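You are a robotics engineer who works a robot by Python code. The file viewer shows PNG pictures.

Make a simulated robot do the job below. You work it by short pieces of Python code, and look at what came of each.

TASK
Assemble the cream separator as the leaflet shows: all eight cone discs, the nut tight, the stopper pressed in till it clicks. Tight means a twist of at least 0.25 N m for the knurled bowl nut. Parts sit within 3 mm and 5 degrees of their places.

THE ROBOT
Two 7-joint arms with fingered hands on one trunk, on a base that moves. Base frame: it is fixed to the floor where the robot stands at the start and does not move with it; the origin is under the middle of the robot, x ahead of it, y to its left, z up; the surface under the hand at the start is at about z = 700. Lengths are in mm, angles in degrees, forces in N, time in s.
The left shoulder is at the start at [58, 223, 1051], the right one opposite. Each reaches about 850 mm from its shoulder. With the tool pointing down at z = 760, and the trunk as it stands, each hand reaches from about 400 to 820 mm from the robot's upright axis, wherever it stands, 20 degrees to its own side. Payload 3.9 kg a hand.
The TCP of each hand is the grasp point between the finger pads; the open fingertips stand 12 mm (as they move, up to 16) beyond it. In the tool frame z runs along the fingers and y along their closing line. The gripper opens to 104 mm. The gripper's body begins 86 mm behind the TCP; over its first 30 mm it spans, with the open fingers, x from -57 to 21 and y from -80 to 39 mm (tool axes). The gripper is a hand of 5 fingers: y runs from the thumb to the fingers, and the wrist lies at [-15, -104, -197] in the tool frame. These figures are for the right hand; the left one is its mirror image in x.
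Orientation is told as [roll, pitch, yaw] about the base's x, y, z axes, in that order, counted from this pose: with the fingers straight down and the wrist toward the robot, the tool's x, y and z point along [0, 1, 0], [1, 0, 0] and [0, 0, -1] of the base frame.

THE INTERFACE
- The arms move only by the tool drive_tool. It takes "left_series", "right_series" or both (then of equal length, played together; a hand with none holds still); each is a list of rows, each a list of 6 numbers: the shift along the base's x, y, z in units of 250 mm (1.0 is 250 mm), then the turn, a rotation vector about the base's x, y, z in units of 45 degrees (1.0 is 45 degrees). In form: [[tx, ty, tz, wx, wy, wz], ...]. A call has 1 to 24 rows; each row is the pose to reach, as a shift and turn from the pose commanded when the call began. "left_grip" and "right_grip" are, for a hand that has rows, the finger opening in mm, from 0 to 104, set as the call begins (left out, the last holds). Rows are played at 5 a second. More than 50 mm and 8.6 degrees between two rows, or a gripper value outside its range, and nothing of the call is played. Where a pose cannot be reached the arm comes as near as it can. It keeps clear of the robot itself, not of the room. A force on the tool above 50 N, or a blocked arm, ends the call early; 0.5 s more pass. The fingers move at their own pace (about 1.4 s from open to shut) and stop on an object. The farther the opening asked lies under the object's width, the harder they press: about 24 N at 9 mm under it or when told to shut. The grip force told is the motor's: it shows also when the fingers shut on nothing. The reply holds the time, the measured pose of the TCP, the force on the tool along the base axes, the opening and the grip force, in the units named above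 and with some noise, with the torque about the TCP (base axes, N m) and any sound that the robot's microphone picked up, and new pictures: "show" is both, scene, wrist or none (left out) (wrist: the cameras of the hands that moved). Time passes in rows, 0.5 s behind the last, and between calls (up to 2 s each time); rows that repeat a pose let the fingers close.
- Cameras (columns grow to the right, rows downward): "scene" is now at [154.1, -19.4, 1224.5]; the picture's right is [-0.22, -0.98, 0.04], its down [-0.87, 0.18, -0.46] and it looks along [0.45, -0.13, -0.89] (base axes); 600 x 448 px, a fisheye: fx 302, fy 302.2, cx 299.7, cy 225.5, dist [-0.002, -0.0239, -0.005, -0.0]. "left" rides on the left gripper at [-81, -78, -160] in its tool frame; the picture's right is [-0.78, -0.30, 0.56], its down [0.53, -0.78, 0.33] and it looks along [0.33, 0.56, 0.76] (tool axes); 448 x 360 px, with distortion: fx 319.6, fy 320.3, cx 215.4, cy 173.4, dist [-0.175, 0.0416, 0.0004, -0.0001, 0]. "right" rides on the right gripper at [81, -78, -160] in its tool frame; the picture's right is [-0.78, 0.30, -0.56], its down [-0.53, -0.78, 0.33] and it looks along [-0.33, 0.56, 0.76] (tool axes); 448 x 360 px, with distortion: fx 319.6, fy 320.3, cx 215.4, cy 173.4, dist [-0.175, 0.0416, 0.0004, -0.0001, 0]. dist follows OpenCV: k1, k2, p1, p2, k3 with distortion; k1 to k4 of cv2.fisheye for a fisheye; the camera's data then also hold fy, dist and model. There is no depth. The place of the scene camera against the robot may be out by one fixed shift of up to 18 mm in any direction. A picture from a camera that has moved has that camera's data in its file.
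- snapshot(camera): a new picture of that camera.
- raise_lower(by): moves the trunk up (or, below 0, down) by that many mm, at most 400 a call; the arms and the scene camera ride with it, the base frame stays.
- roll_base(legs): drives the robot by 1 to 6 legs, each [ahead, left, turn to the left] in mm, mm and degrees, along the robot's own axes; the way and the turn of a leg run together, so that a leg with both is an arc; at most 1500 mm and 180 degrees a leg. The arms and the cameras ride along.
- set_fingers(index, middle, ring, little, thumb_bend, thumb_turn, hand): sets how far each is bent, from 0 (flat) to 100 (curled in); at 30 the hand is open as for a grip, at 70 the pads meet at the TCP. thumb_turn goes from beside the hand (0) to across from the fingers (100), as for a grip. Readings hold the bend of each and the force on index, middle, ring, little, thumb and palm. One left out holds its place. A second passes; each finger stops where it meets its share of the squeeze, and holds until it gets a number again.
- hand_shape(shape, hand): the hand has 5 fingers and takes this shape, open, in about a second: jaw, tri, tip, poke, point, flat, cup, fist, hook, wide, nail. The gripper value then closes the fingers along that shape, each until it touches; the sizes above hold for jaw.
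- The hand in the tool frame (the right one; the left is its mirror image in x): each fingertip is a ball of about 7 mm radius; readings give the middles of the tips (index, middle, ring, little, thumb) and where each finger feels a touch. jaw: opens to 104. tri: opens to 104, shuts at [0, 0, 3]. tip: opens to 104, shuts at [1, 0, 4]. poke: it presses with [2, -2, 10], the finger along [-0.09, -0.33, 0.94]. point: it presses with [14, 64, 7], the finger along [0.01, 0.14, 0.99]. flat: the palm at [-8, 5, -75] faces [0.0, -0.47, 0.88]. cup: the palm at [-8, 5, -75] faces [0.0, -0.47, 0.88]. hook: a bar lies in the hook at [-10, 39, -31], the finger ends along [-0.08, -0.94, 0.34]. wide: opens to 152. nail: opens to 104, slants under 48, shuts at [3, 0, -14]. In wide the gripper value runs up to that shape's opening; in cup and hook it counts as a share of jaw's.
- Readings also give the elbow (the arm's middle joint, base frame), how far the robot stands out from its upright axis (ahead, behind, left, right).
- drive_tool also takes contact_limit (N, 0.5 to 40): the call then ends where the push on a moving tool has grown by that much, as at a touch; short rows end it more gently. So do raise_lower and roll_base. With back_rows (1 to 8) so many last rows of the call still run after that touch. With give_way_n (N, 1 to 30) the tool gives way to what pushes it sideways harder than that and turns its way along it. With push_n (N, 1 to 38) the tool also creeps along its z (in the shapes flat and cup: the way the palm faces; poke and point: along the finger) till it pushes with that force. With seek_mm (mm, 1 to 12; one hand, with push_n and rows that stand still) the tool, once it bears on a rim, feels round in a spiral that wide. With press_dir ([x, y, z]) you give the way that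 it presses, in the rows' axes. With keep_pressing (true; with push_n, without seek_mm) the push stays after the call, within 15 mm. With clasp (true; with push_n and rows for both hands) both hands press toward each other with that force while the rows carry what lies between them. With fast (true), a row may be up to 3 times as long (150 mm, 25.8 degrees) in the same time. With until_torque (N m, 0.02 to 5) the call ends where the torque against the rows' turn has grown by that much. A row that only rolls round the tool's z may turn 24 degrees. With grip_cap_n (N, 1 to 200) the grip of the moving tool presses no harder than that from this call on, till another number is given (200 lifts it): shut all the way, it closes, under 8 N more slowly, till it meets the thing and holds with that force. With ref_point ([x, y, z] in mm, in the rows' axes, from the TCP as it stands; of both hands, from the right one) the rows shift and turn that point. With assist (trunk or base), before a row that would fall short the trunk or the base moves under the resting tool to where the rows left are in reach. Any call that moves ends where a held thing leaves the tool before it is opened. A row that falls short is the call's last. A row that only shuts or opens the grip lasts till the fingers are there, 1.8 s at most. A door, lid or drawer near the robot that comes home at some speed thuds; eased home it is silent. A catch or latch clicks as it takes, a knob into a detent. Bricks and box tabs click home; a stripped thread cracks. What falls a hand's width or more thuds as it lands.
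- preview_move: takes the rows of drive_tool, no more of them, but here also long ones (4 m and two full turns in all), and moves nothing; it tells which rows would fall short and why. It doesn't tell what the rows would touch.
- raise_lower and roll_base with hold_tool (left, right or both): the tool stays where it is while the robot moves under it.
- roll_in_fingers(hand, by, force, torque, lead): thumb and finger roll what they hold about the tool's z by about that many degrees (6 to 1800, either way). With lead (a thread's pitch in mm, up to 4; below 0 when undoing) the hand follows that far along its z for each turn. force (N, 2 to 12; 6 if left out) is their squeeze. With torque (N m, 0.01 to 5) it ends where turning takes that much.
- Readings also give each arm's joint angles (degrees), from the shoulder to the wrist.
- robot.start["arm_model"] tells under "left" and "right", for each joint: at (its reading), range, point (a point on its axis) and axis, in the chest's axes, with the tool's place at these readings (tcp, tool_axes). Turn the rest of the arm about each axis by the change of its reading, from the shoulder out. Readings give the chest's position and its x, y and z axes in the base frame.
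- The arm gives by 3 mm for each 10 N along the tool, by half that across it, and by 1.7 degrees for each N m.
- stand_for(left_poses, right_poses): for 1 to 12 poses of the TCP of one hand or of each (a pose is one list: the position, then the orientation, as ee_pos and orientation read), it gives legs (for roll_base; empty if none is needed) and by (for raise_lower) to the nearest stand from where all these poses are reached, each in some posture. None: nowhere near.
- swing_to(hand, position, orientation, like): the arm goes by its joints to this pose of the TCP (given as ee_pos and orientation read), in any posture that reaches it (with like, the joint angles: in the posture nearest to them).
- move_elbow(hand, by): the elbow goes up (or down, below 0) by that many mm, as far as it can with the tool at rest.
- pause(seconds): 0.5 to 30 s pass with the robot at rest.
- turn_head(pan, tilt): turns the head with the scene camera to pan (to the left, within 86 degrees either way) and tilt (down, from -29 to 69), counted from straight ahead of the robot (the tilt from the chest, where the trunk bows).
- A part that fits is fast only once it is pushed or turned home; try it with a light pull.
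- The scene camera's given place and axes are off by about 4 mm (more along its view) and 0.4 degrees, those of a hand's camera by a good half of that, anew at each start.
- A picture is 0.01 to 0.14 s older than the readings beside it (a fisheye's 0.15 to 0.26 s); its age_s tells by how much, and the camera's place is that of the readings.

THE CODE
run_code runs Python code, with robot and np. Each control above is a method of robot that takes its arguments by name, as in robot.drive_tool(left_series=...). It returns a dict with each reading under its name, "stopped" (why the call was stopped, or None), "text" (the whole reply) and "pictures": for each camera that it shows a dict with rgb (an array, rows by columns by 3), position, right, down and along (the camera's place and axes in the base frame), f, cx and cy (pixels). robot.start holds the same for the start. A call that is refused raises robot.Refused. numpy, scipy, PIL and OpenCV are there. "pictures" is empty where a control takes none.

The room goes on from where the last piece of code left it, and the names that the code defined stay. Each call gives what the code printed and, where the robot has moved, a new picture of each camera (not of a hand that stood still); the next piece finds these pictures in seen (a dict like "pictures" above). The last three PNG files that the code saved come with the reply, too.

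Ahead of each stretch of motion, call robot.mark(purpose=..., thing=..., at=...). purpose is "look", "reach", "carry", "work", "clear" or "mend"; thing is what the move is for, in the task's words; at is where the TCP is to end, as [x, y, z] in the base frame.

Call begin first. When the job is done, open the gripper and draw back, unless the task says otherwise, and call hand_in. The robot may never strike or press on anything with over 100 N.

Request:
begin()

```text
The code runs in /workdir/runs/start0.
time: 0.0
left_ee_pos: [488.2, 126.3, 1058.0]
left_orientation: [0.0, 0.1, -0.1]
left_force: [0.7, 0.0, 0.3]
left_wrist_torque: [0.02, 0.01, 0.02]
left_grip_width: 103.6
left_finger_force: 0.0
left_shape: jaw
left_bend: [30.0, 30.0, 30.0, 30.0, 30.0, 97.0]
left_finger forces: [0.0, 0.0, 0.0, 0.1, 0.0, 0.0]
left_fingertips: [[-6.0, 57.6, 2.9], [10.7, 59.2, 4.3], [28.4, 60.5, 0.3], [42.6, 57.8, -18.8], [0.0, -58.7, 1.6]]
left_joint angles: [102.1, 31.6, -51.9, 110.6, 66.8, -115.3, 63.8]
left_elbow: [342.7, 378.7, 1073.9]
right_ee_pos: [397.3, -181.3, 1096.9]
right_orientation: [0.1, 0.0, 0.0]
right_force: [-0.3, 1.1, 0.0]
right_wrist_torque: [-0.02, -0.01, 0.01]
right_grip_width: 103.5
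right_finger_force: 0.1
right_shape: jaw
right_bend: [30.0, 30.0, 30.0, 30.0, 30.0, 97.0]
right_finger forces: [0.1, 0.0, 0.1, 0.1, 0.0, 0.1]
right_fingertips: [[5.7, 57.8, 2.3], [-11.7, 59.2, 3.5], [-28.1, 58.4, 0.7], [-44.0, 57.0, -18.9], [0.0, -59.5, 2.1]]
right_joint angles: [115.8, 46.2, -53.6, 122.4, 88.7, -115.2, 71.4]
right_elbow: [282.3, -448.9, 1129.0]
trunk travel left (down, up): [-175.0, 216.0]
robot x, y, heading: [-2.3, -0.8, -0.0]
stands out: [564.0, 424.0, 457.0, 525.0]
chest position: [19.9, -0.3, 1056.4]
chest axes: [[0.9857, 0.0001, -0.1684], [0.0, 1.0, 0.0004], [0.1684, -0.0004, 0.9857]]
head pan, tilt: [-12.7, 52.9]
at 0 s; pictures: scene, right, left
```

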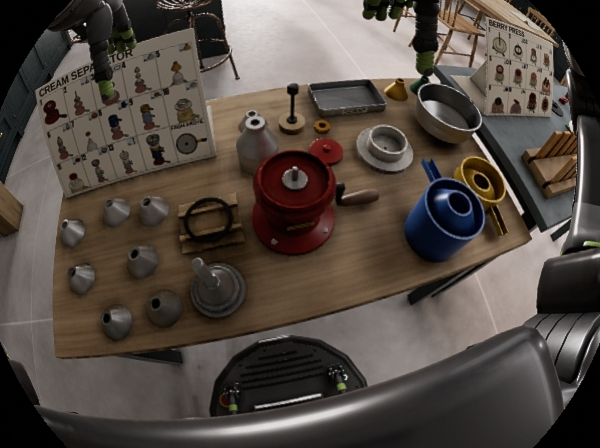

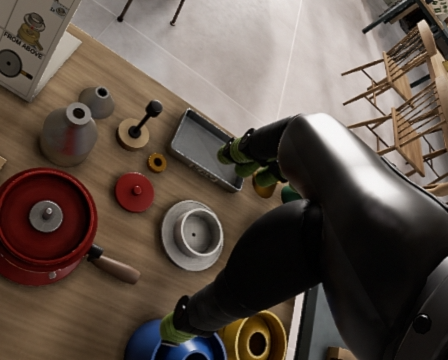

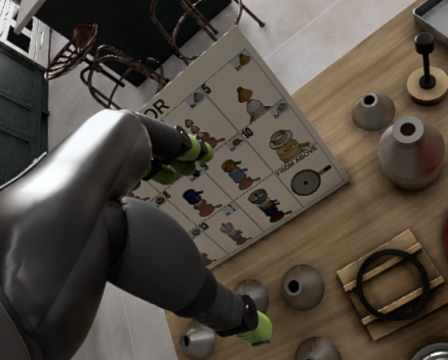

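```python
from PIL import Image
import cv2, os
print(os.getcwd())
print(robot.start.keys())
P=robot.start['pictures']
for k,v in P.items():
    print(k,{a:(b if a!='rgb' else b.shape) for a,b in v.items()})
def save(img,name,box=None,s=3):
    im=Image.fromarray(img)
    if box: im=im.crop(box)
    im=im.resize((int(im.width*s),int(im.height*s)),Image.BICUBIC)
    im.save(name)
save(P['scene']['rgb'],'a.png',(20,10,240,210),5)
save(P['scene']['rgb'],'b.png',(200,60,540,280),4)
save(P['left']['rgb'],'c.png',(110,10,370,280),4)
print(robot.start['arm_model'])
```

```text
/workdir/runs/start0
dict_keys(['stopped', 'text', 'time', 'left_ee_pos', 'left_orientation', 'left_force', 'left_wrist_torque', 'left_grip_width', 'left_finger_force', 'left_shape', 'left_bend', 'left_finger forces', 'left_fingertips', 'left_joint angles', 'left_elbow', 'right_ee_pos', 'right_orientation', 'right_force', 'right_wrist_torque', 'right_grip_width', 'right_finger_force', 'right_shape', 'right_bend', 'right_finger forces', 'right_fingertips', 'right_joint angles', 'right_elbow', 'trunk travel left (down, up)', 'robot x, y, heading', 'stands out', 'chest position', 'chest axes', 'head pan, tilt', 'pictures', 'arm_model'])
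scene {'position': array([ 154.1,  -19.4, 1224.5]), 'right': array([-0.217 , -0.9755,  0.0367]), 'down': array([-0.8687,  0.1758, -0.463 ]), 'along': array([ 0.4452, -0.1324, -0.8856]), 'f': 302.0, 'cx': 299.7, 'cy': 225.5, 'fy': 302.2, 'dist': array([-0.002 , -0.0239, -0.005 , -0.    ]), 'model': 'fisheye', 'age_s': 0.159, 'rgb': (448, 600, 3)}
right {'position': array([ 320.2,  -99.8, 1257.4]), 'right': array([ 0.2966, -0.7769,  0.5553]), 'down': array([-0.778 , -0.5338, -0.3313]), 'along': array([ 0.5538, -0.3338, -0.7628]), 'f': 319.6, 'cx': 215.4, 'cy': 173.4, 'fy': 320.3, 'dist': array([-1.75e-01,  4.16e-02,  4.00e-04, -1.00e-04,  0.00e+00]), 'model': 'radial', 'age_s': 0.036, 'rgb': (360, 448, 3)}
left {'position': array([ 409.2,   44.6, 1216.9]), 'right': array([-0.2964, -0.7761, -0.5565]), 'down': array([-0.7769,  0.5348, -0.332 ]), 'along': array([ 0.5554,  0.3339, -0.7616]), 'f': 319.6, 'cx': 215.4, 'cy': 173.4, 'fy': 320.3, 'dist': array([-1.75e-01,  4.16e-02,  4.00e-04, -1.00e-04,  0.00e+00]), 'model': 'radial', 'age_s': 0.028, 'rgb': (360, 448, 3)}
{'left': {'at': [102.06, 31.58, -51.89, 110.6, 66.82, -115.27, 63.85], 'range': [[-66.0, 170.0], [-23.0, 147.0], [-147.0, 147.0], [2.0, 144.0], [-164.0, 164.0], [-115.0, 115.0], [-172.0, 172.0]], 'point': [[37.9, 153.9, 0.3], [38.0, 223.4, 0.3], [119.8, 274.9, 17.9], [316.2, 381.6, 72.9], [330.1, 308.2, 137.5], [322.3, 141.3, 257.4], [362.4, 141.3, 219.7]], 'axis': [[-0.0001, -1.0, 0.0004], [-0.2107, 0.0004, 0.9775], [-0.8328, -0.5238, -0.1793], [0.4818, -0.526, -0.7008], [0.0377, 0.8115, -0.5832], [-0.6151, -0.441, -0.6535], [-0.7283, 0.0002, 0.6853]], 'slides': [False, False, False, False, False, False, False], 'tcp': [458.6, 126.3, 80.7], 'tool_axes': [[0.0, 1.0, -0.0004], [0.9856, 0.0001, 0.1692], [0.1692, -0.0004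, -0.9856]]}, 'right': {'at': [115.78, 46.16, -53.55, 122.39, 88.68, -115.23, 71.36], 'range': [[-66.0, 170.0], [-23.0, 147.0], [-147.0, 147.0], [2.0, 144.0], [-164.0, 164.0], [-115.0, 115.0], [-172.0, 172.0]], 'point': [[37.9, -153.2, 0.4], [37.9, -222.7, 0.5], [99.2, -293.5, 30.2], [247.3, -447.8, 115.4], [249.8, -371.1, 177.6], [226.8, -194.8, 281.0], [266.8, -194.8, 243.3]], 'axis': [[-0.0001, -1.0, 0.0004], [0.4366, -0.0003, -0.8996], [0.6231, -0.7212, 0.3027], [-0.7368, -0.4112, 0.5367], [-0.112, 0.857, 0.5029], [0.6496, -0.3199, 0.6897], [0.728, 0.0, -0.6856]], 'slides': [False, False, False, False, False, False, False], 'tcp': [363.0, -179.8, 104.2], 'tool_axes': [[0.0002, 1.0, 0.0003], [0.9857, -0.0002, 0.1688], [0.1688, 0.0002, -0.9857]]}}
at 0 s; pictures: a.png, b.png, c.png
```

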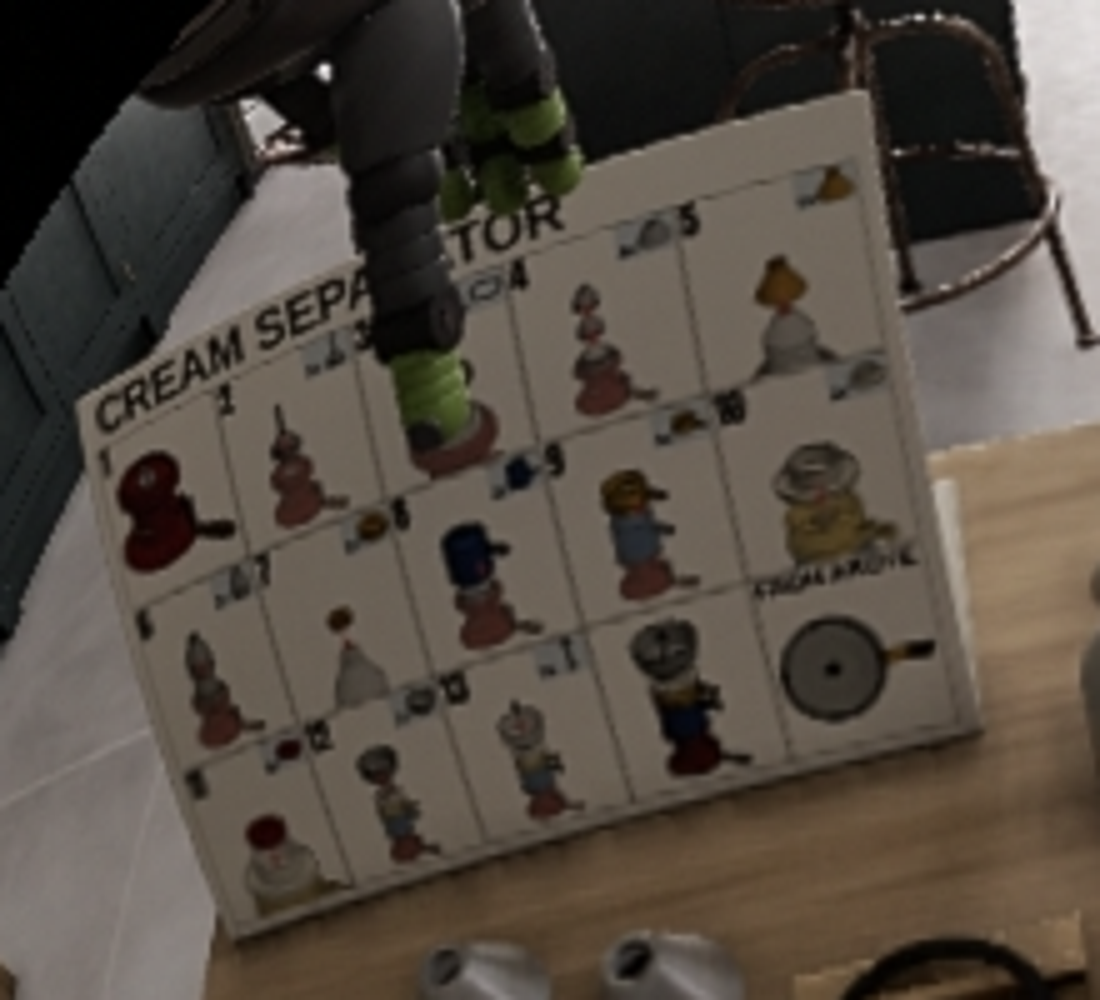

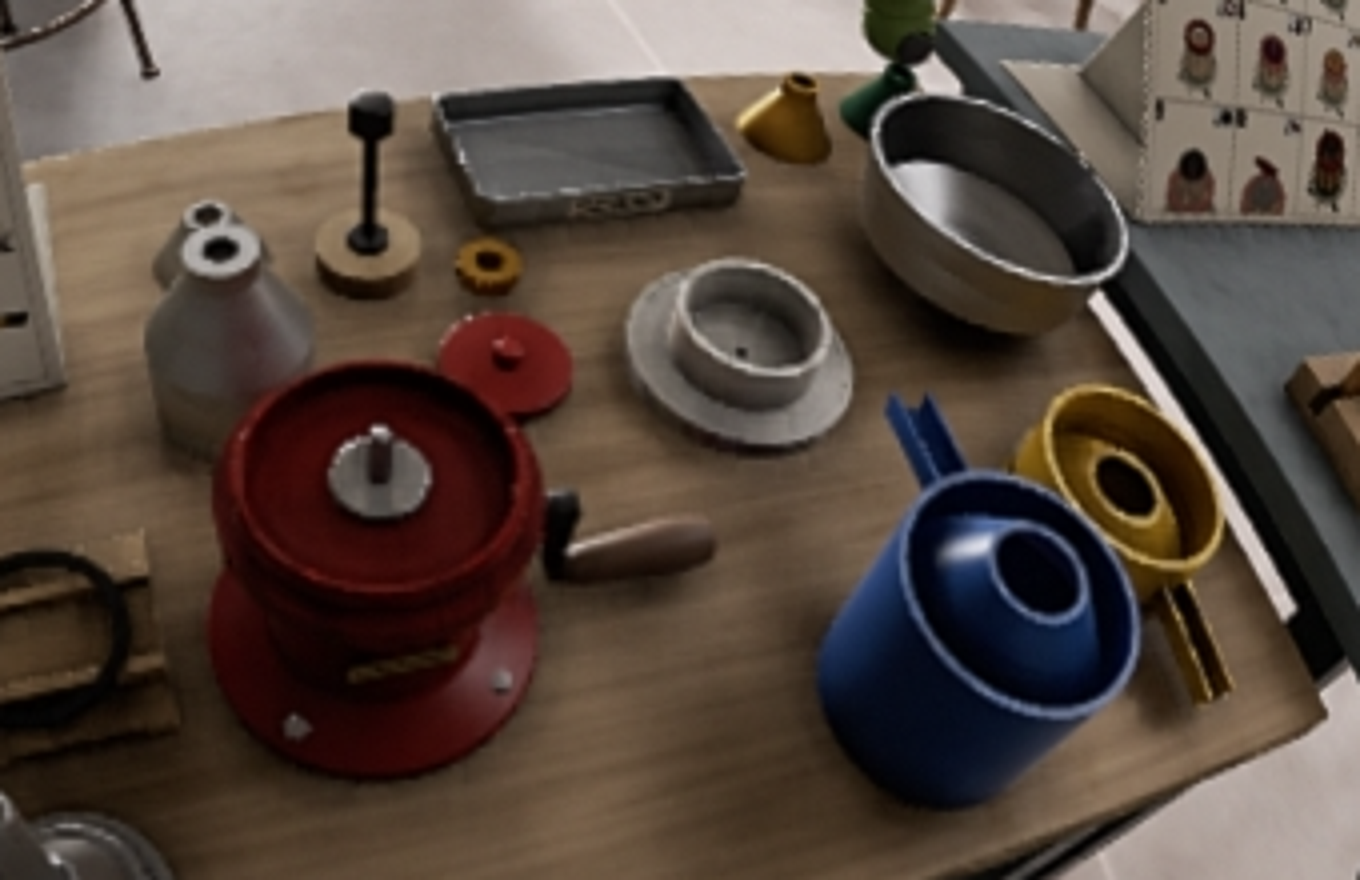

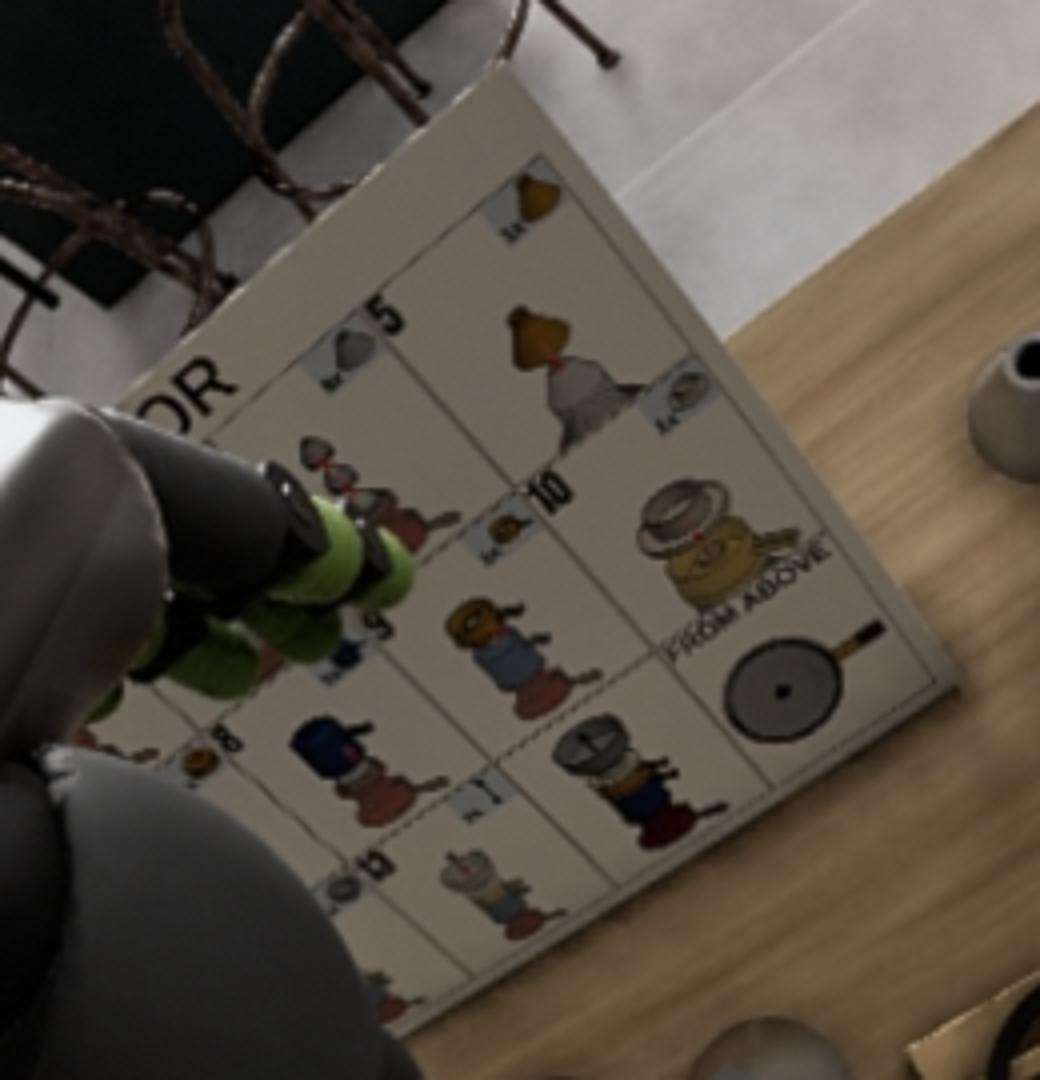

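```python
import numpy as np, time
from scipy.spatial.transform import Rotation as Rot
from scipy.optimize import least_squares
from PIL import ImageDraw
def camR(c): 
    R=np.array([c['right'],c['down'],c['along']],float)
    u,s,vt=np.linalg.svd(R); return u@vt
def proj(c,X):
    X=np.atleast_2d(np.array(X,float)); p=(X-c['position'])@camR(c).T
    d=c['dist']
    if c['model']=='fisheye':
        r=np.hypot(p[:,0],p[:,1]); th=np.arctan2(r,p[:,2])
        td=th*(1+d[0]*th**2+d[1]*th**4+d[2]*th**6+d[3]*th**8)
        k=td/np.maximum(r,1e-9)
        return np.c_[c['f']*p[:,0]*k+c['cx'],c['fy']*p[:,1]*k+c['cy']]
    x=p[:,0]/p[:,2]; y=p[:,1]/p[:,2]; r2=x*x+y*y
    k=1+d[0]*r2+d[1]*r2**2+d[4]*r2**3
    xd=x*k+2*d[2]*x*y+d[3]*(r2+2*x*x); yd=y*k+d[2]*(r2+2*y*y)+2*d[3]*x*y
    return np.c_[c['f']*xd+c['cx'],c['fy']*yd+c['cy']]
def ray(c,uv):
    uv=np.atleast_2d(np.array(uv,float))
    K=np.array([[c['f'],0,c['cx']],[0,c['fy'],c['cy']],[0,0,1]])
    d=np.array(c['dist'],float)
    if c['model']=='fisheye':
        x=(uv[:,0]-c['cx'])/c['f']; y=(uv[:,1]-c['cy'])/c['fy']; td=np.hypot(x,y); th=td.copy()
        for i in range(30): th=td/(1+d[0]*th**2+d[1]*th**4+d[2]*th**6+d[3]*th**8)
        s=np.sin(th)/np.maximum(td,1e-9); p=np.c_[x*s,y*s,np.cos(th)]
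    else:
        q=cv2.undistortPointsIter(uv.reshape(-1,1,2),K,d,None,None,(3,60,1e-9)).reshape(-1,2)
        p=np.c_[q,np.ones(len(q))]; p/=np.linalg.norm(p,axis=1)[:,None]
    return p@camR(c)
def atz(c,uv,z):
    r=ray(c,uv); t=(z-c['position'][2])/r[:,2]; return c['position']+r*t[:,None]
def tri(obs):
    A=np.zeros((3,3));b=np.zeros(3)
    for c,uv in obs:
        r=ray(c,uv)[0]; M=np.eye(3)-np.outer(r,r); A+=M;b+=M@c['position']
    X=np.linalg.solve(A,b)
    return X,[np.round(proj(c,X)[0]-uv,1) for c,uv in obs]
def snap(cam,n=6):
    cs=[]
    for i in range(n):
        r=robot.snapshot(camera=cam); cs.append(r['pictures'][cam])
    c=dict(cs[-1]); c['rgb']=np.mean([x['rgb'].astype(float) for x in cs],0).round().astype(np.uint8)
    c['position']=np.mean([x['position'] for x in cs],0)
    for k in('right','down','along'): c[k]=np.mean([x[k] for x in cs],0)
    c['_sd']=np.std([x['position'] for x in cs],0)
    return c
def zoom(c,box,s=6,name=None,pts=None,gam=0.7,grid=10,curves=None):
    img=c['rgb'] if isinstance(c,dict) else c
    img=(255*(img/255.)**gam).astype(np.uint8)
    x0,y0,x1,y1=[int(v) for v in box]
    im=Image.fromarray(img).crop((x0,y0,x1,y1)).resize(((x1-x0)*s,(y1-y0)*s),Image.BICUBIC)
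    d=ImageDraw.Draw(im)
    f=lambda u,v:((u-x0+.5)*s,(v-y0+.5)*s)
    if grid:
        for u in range(-(-x0//grid)*grid,x1,grid):
            d.line([f(u,y0-.5),(f(u,0)[0],7)],fill=(255,255,0)); d.text((f(u,0)[0]+2,6),str(u),fill=(255,255,0))
        for v in range(-(-y0//grid)*grid,y1,grid):
            d.line([(0,f(0,v)[1]),(7,f(0,v)[1])],fill=(255,255,0)); d.text((8,f(0,v)[1]-4),str(v),fill=(255,255,0))
    if pts is not None:
        for u,v in pts:
            a,b=f(u,v); d.ellipse([a-1.5,b-1.5,a+1.5,b+1.5],fill=(0,255,0))
    if curves is not None:
        for cv_ in curves:
            for u,v in cv_:
                a,b=f(u,v); d.ellipse([a-.8,b-.8,a+.8,b+.8],fill=(0,255,255))
    if name: im.save(name)
    return im
def circ(cx,cy,z,r,n=48):
    a=np.linspace(0,2*np.pi,n,endpoint=False); return np.c_[cx+r*np.cos(a),cy+r*np.sin(a),np.full(n,z)]
t=time.time()
S0=snap('scene',10);L0=snap('left',10);R0=snap('right',10)
print(time.time()-t,S0['_sd'],L0['_sd'],S0['position'],L0['position'],R0['position'])
zoom(S0,(50,170,260,350),6,'a.png')
zoom(L0,(270,0,448,360),4,'b.png')
zoom(R0,(0,60,300,360),4,'c.png')
```

```text
19.8292818069458 [2.84217094e-14 3.55271368e-15 0.00000000e+00] [5.68434189e-14 7.10542736e-15 2.27373675e-13] [ 154.1  -19.4 1224.5] [ 409.2   44.6 1216.9] [ 320.2  -99.8 1257.4]
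at 0 s; pictures: a.png, b.png, c.png
```

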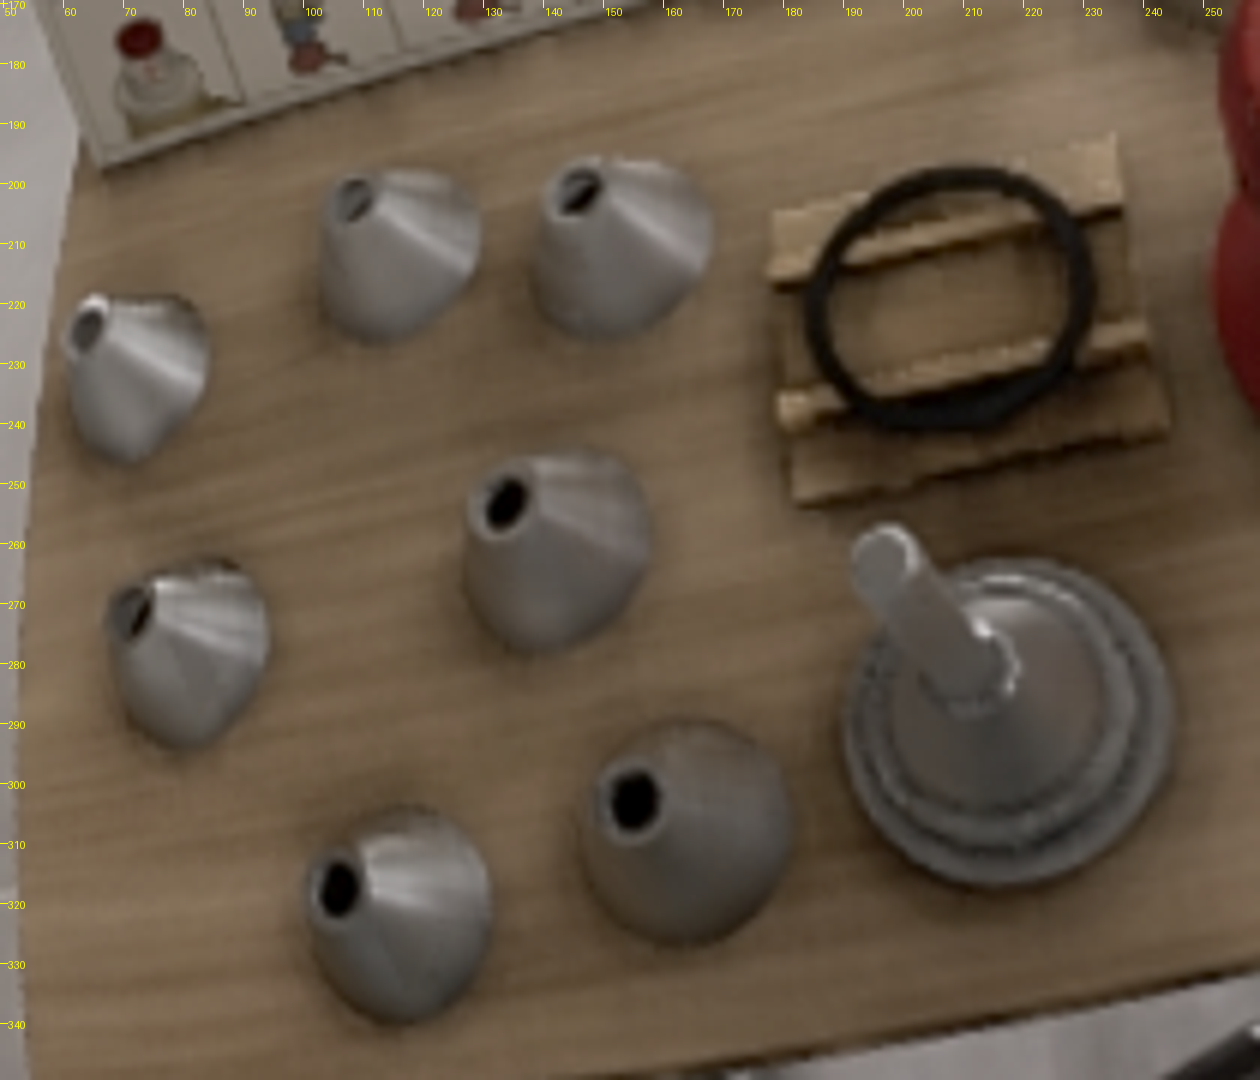

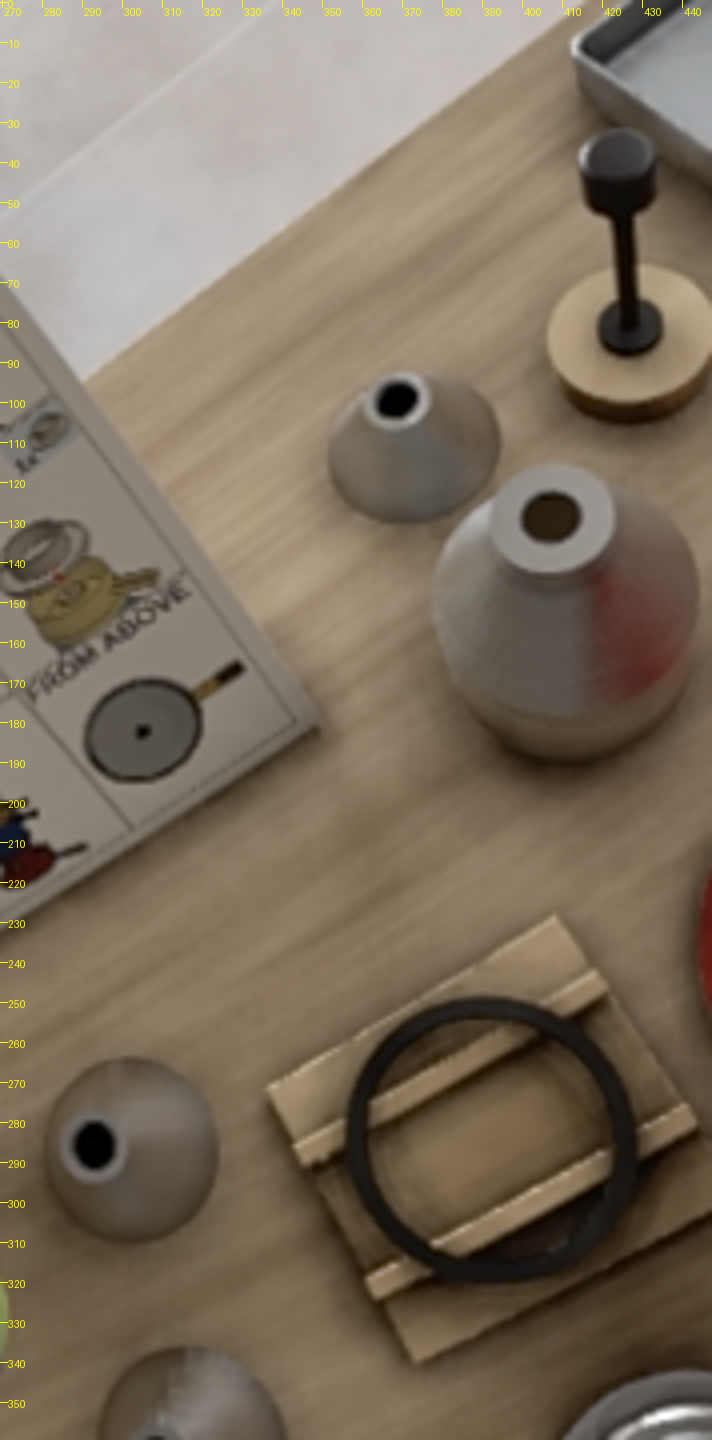

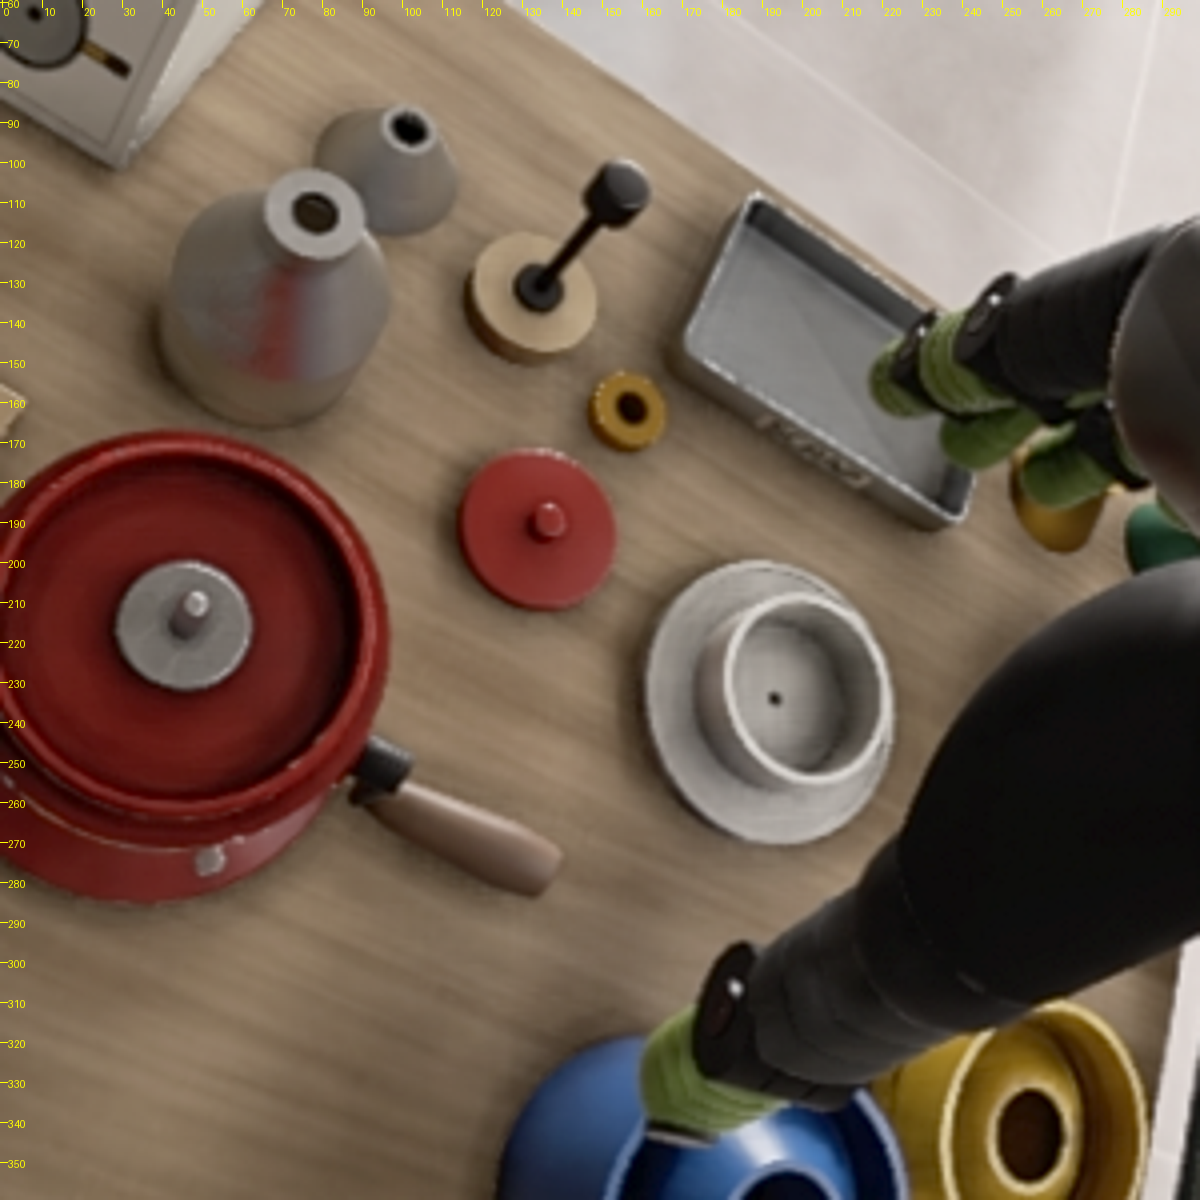

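```python
zoom(S0,(200,70,350,200),8,'a.png')
zoom(S0,(330,65,520,270),6,'b.png')
zoom(S0,(240,140,390,265),8,'c.png')
```

```text
at 0 s; pictures: a.png, b.png, c.png
```

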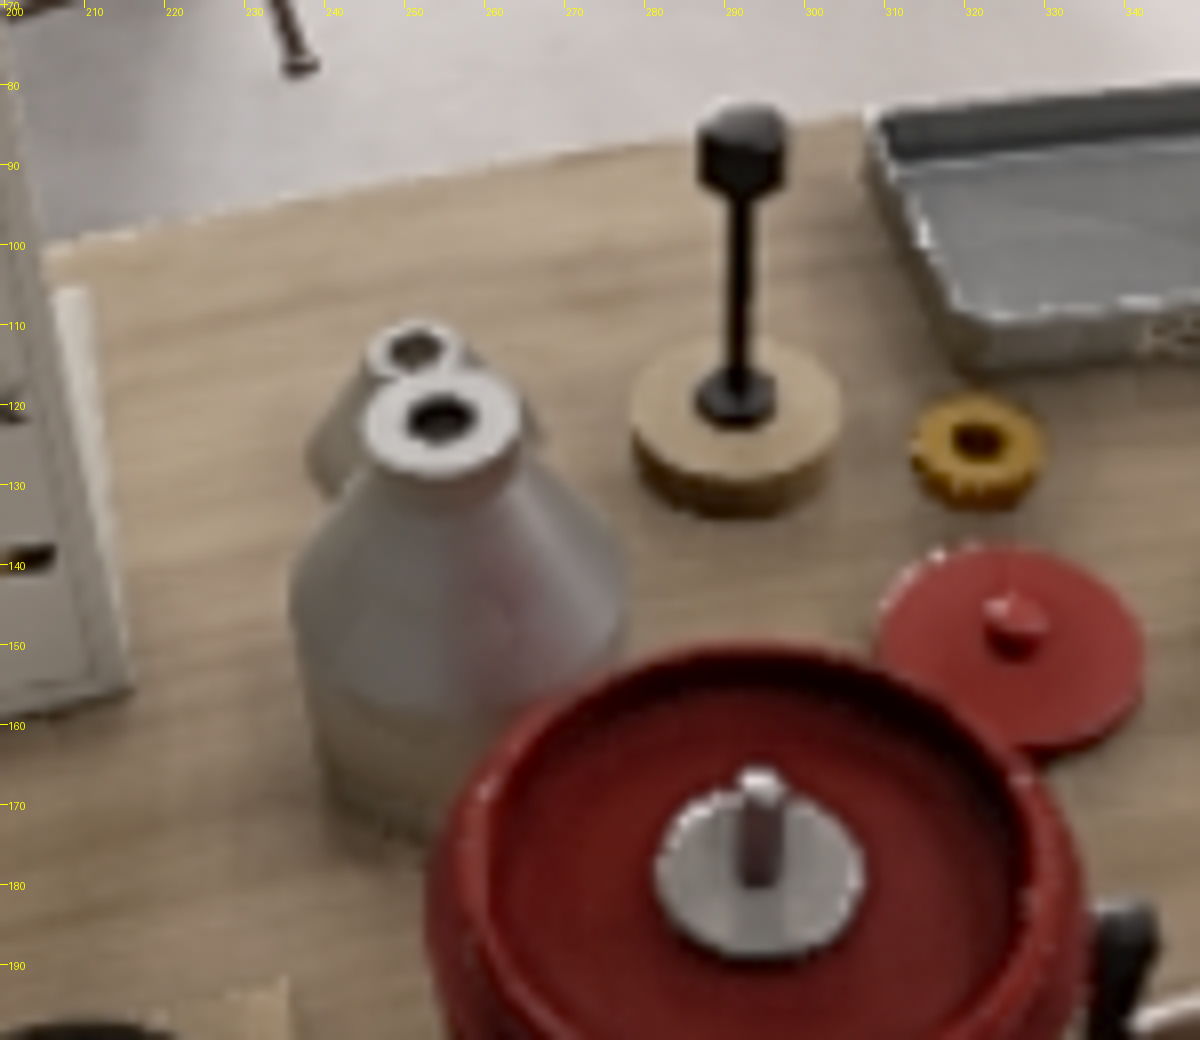

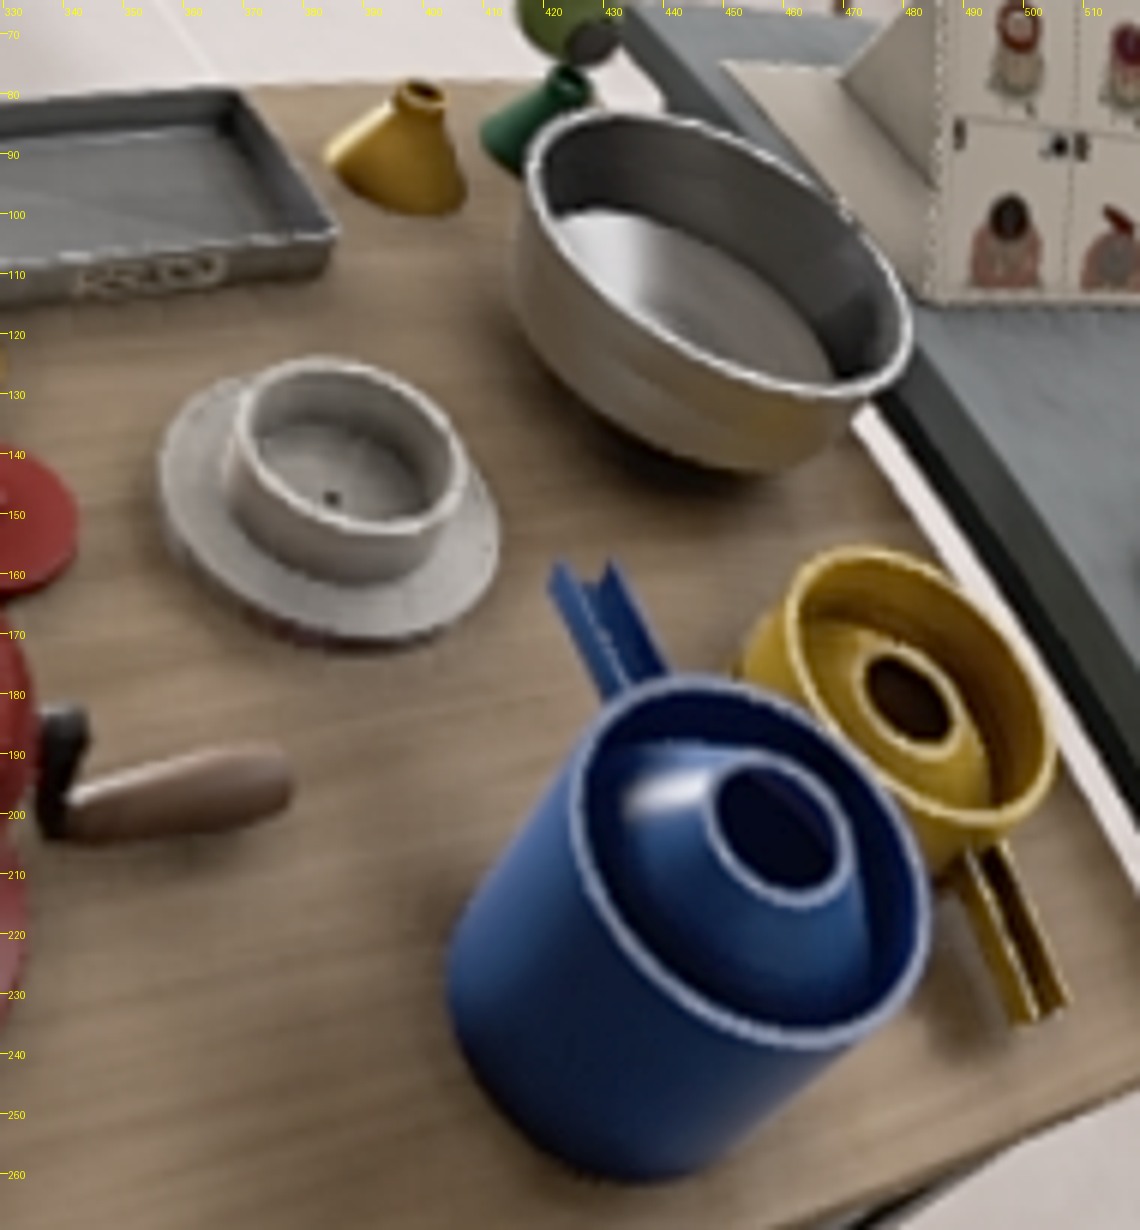

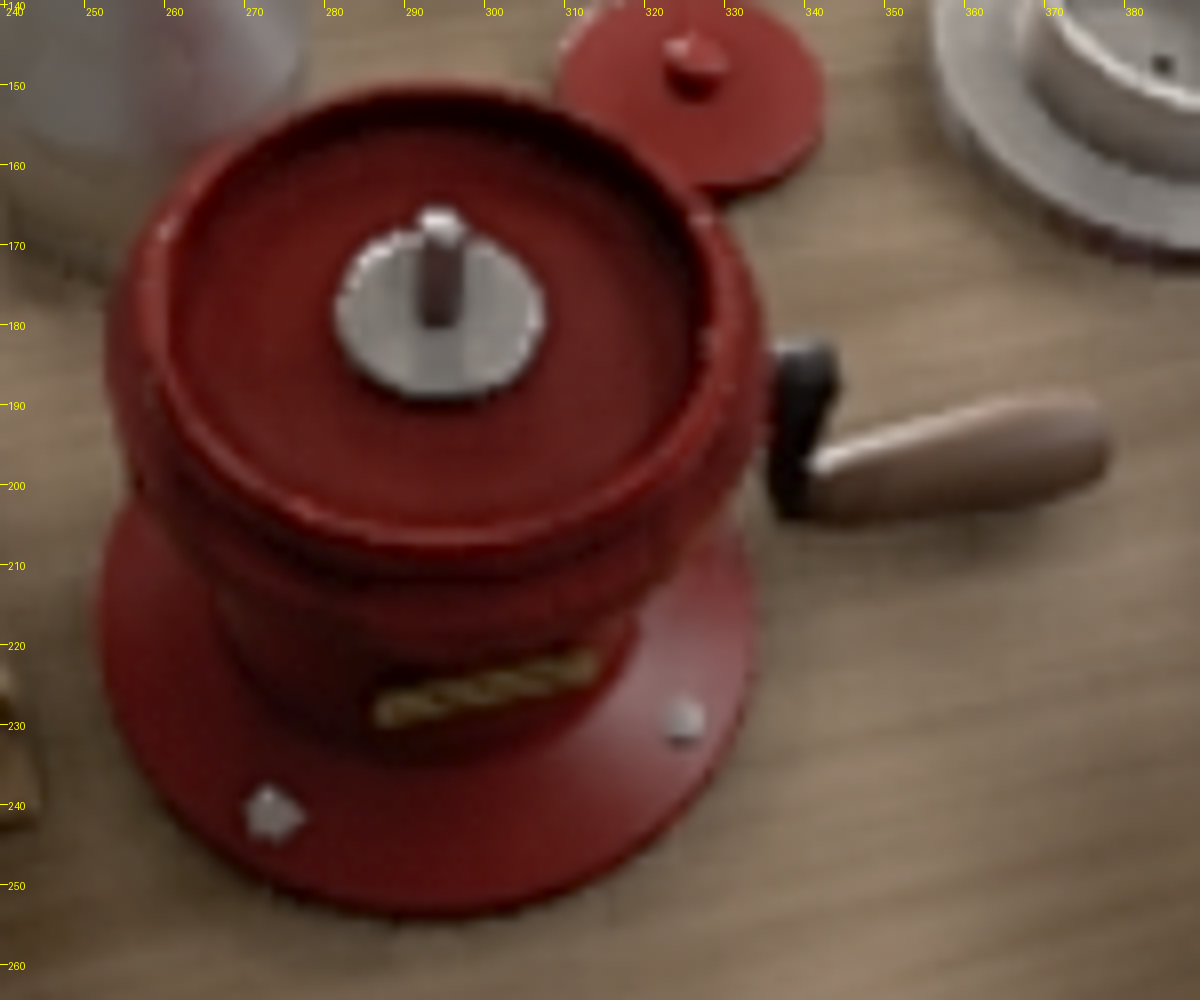

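```python
F={'hood':dict(S=(254.6,121.9),L=(407.25,128.75),R=(78.25,112.5)),
'disc8':dict(S=(251.4,113.25),L=(368.75,99.25),R=(101.75,91.5)),
'stoptop':dict(S=(292.4,85.5),L=(423.75,39),R=(155,105.75)),
'stopbase':dict(S=(291.6,119.1),L=(427,80.75),R=(134.25,131)),
'nut':dict(S=(321.75,124.5),R=(157.5,161.25)),
'float':dict(S=(326.5,146.4),R=(137,189)),
'spindle':dict(S=(294.5,167.6),R=(48.5,210.25)),
'plate':dict(S=(294.4,178.6),R=(45.6,215.9)),
'leaf':dict(S=(216.1,156),L=(349.5,181.25),R=(30,101.5)),
'standc':dict(S=(235.4,191.75),L=(408.25,228.5)),
'standc2':dict(S=(181.5,253.5),L=(373.5,340)),
'disc3':dict(S=(146.3,201.3),L=(293,285.75)),
'ring':dict(S=(207.6,218.8),L=(392.5,284.3)),
'chamb':dict(S=(384.8,147.5),R=(193.25,234.25)),
'chambrim':dict(S=(387.5,138.3),R=(201.3,231.8)),
'bolt':dict(S=(325,229.5),R=(51.7,274.6)),
'yellowhole':dict(S=(481,180.7),R=(257,343.4)),
}
C={'S':S0,'L':L0,'R':R0}
for k,v in F.items():
    if 'L' in v and 'R' in v: print(k,tri([(C[a],np.array(v[a])) for a in 'LR']))
def adj(c,p):
    c=dict(c); R=Rot.from_rotvec(np.radians(p[3:])).as_matrix()
    c['position']=c['position']+p[:3]
    for k in('right','down','along'): c[k]=R@c[k]
    return c
names=list(F)
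X0=np.array([tri([(C[a],np.array(uv)) for a,uv in F[k].items()])[0] for k in names])
def res(x):
    cs={a:adj(C[a],x[6*i:6*i+6]) for i,a in enumerate('SLR')}
    X=x[18:].reshape(-1,3); r=[]
    for j,k in enumerate(names):
        for a,uv in F[k].items(): r+=list((proj(cs[a],X[j])[0]-uv)/0.4)
    r+=list(x[0:3]/10)+list(x[3:6]/0.3)+list(x[6:9]/1.5)+list(x[9:12]/0.18)+list(x[12:15]/1.5)+list(x[15:18]/0.18)
    return np.array(r)
s=least_squares(res,np.r_[np.zeros(18),X0.ravel()])
np.set_printoptions(precision=2,suppress=True,linewidth=160)
print(s.x[:18].reshape(3,6),s.cost)
for k,X in zip(names,s.x[18:].reshape(-1,3)): print(k,X)
Sadj=s.x[:6].copy(); S1=adj(S0,Sadj); L1=adj(L0,s.x[6:12]); R1=adj(R0,s.x[12:18])
```

```text
hood (array([584.70202924, -45.50131665, 824.26140262]), [array([0.1, 0.6]), array([ 0.4, -0.3])])
disc8 (array([695.2661652 , -46.29098442, 752.32888079]), [array([0.2, 0.7]), array([ 0.5, -0.4])])
stoptop (array([ 672.42391937, -137.45205576,  836.10620135]), [array([0.4, 1.1]), array([ 0.7, -0.6])])
stopbase (array([ 672.79618938, -137.56555541,  737.49052108]), [array([0.2, 0.7]), array([ 0.5, -0.4])])
leaf (array([614.86402955,  49.54253832, 709.95580292]), [array([-0.1, -0.9]), array([-0.7,  0.4])])
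[[-6.08 -2.4  -0.1  -0.12 -0.19  0.15]
 [-0.1  -0.43 -1.18  0.06  0.05 -0.28]
 [ 0.24  0.48  1.19  0.03 -0.01  0.22]] 15.492781356201323
hood [580.43 -44.54 831.71]
disc8 [687.15 -45.18 763.66]
stoptop [ 665.35 -134.48  844.9 ]
stopbase [ 666.33 -134.87  746.99]
nut [ 644.6  -202.72  738.28]
float [ 568.47 -191.97  744.97]
spindle [424.16 -88.45 870.97]
plate [423.28 -88.55 844.55]
leaf [608.38  48.22 723.06]
standc [498.76  14.39 728.4 ]
standc2 [388.65 130.71 721.68]
disc3 [499.69 195.04 753.37]
ring [442.42  71.47 738.27]
chamb [ 552.7  -327.86  738.02]
chambrim [ 550.27 -325.54  771.35]
bolt [ 377.31 -137.96  739.22]
yellowhole [ 411.28 -515.02  767.94]
at 0 s; pictures: none, as the robot has not moved
```

```python
# leaflet plane: corners
TR=tri([(S1,np.array((20+868/5-.5,10+90/5-.5))),(L1,np.array((110+508/4-.5,10+62/4-.5)))]);print(TR)
BR=s.x[18:].reshape(-1,3)[names.index('leaf')]
BL=atz(S1,(66.3,198),BR[2])[0];print(BR,BL)
def rect(c,O,U,V,w,h,s=3,gam=.6):
    U=U/np.linalg.norm(U);V=V/np.linalg.norm(V)
    a,b=np.meshgrid(np.arange(int(w*s))/s,np.arange(int(h*s))/s)
    X=O+a.reshape(-1,1)*U+b.reshape(-1,1)*V
    uv=proj(c,X).astype(np.float32).reshape(a.shape+(2,))
    im=cv2.remap(c['rgb'],uv[...,0],uv[...,1],cv2.INTER_CUBIC)
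    return (255*(im/255.)**gam).astype(np.uint8)
U=BR-BL;V=BR-TR[0];w=np.linalg.norm(U);h=np.linalg.norm(V);print(w,h,U/w,V/h)
O=BL-V
Image.fromarray(rect(S1,O-U/w*10-V/h*10,U,V,w+20,h+20,3.6)).save('a.png')
Image.fromarray(rect(L1,O+U*0.35-V/h*10,U,V,w*0.65+10,h+20,4.5)).save('b.png')
Image.fromarray(rect(R1,O+U*0.7+V*0.4,U,V,w*0.3+10,h*0.6+10,6)).save('c.png')
```

```text
(array([743.14,  51.93, 980.  ]), [array([ 0.4, -0.3]), array([-0.4,  0.7])])
[608.38  48.22 723.06] [589.91 452.25 723.06]
404.45015844629546 290.16673008826365 [ 0.05 -1.    0.  ] [-0.46 -0.01 -0.89]
at 0 s; pictures: a.png, b.png, c.png
```

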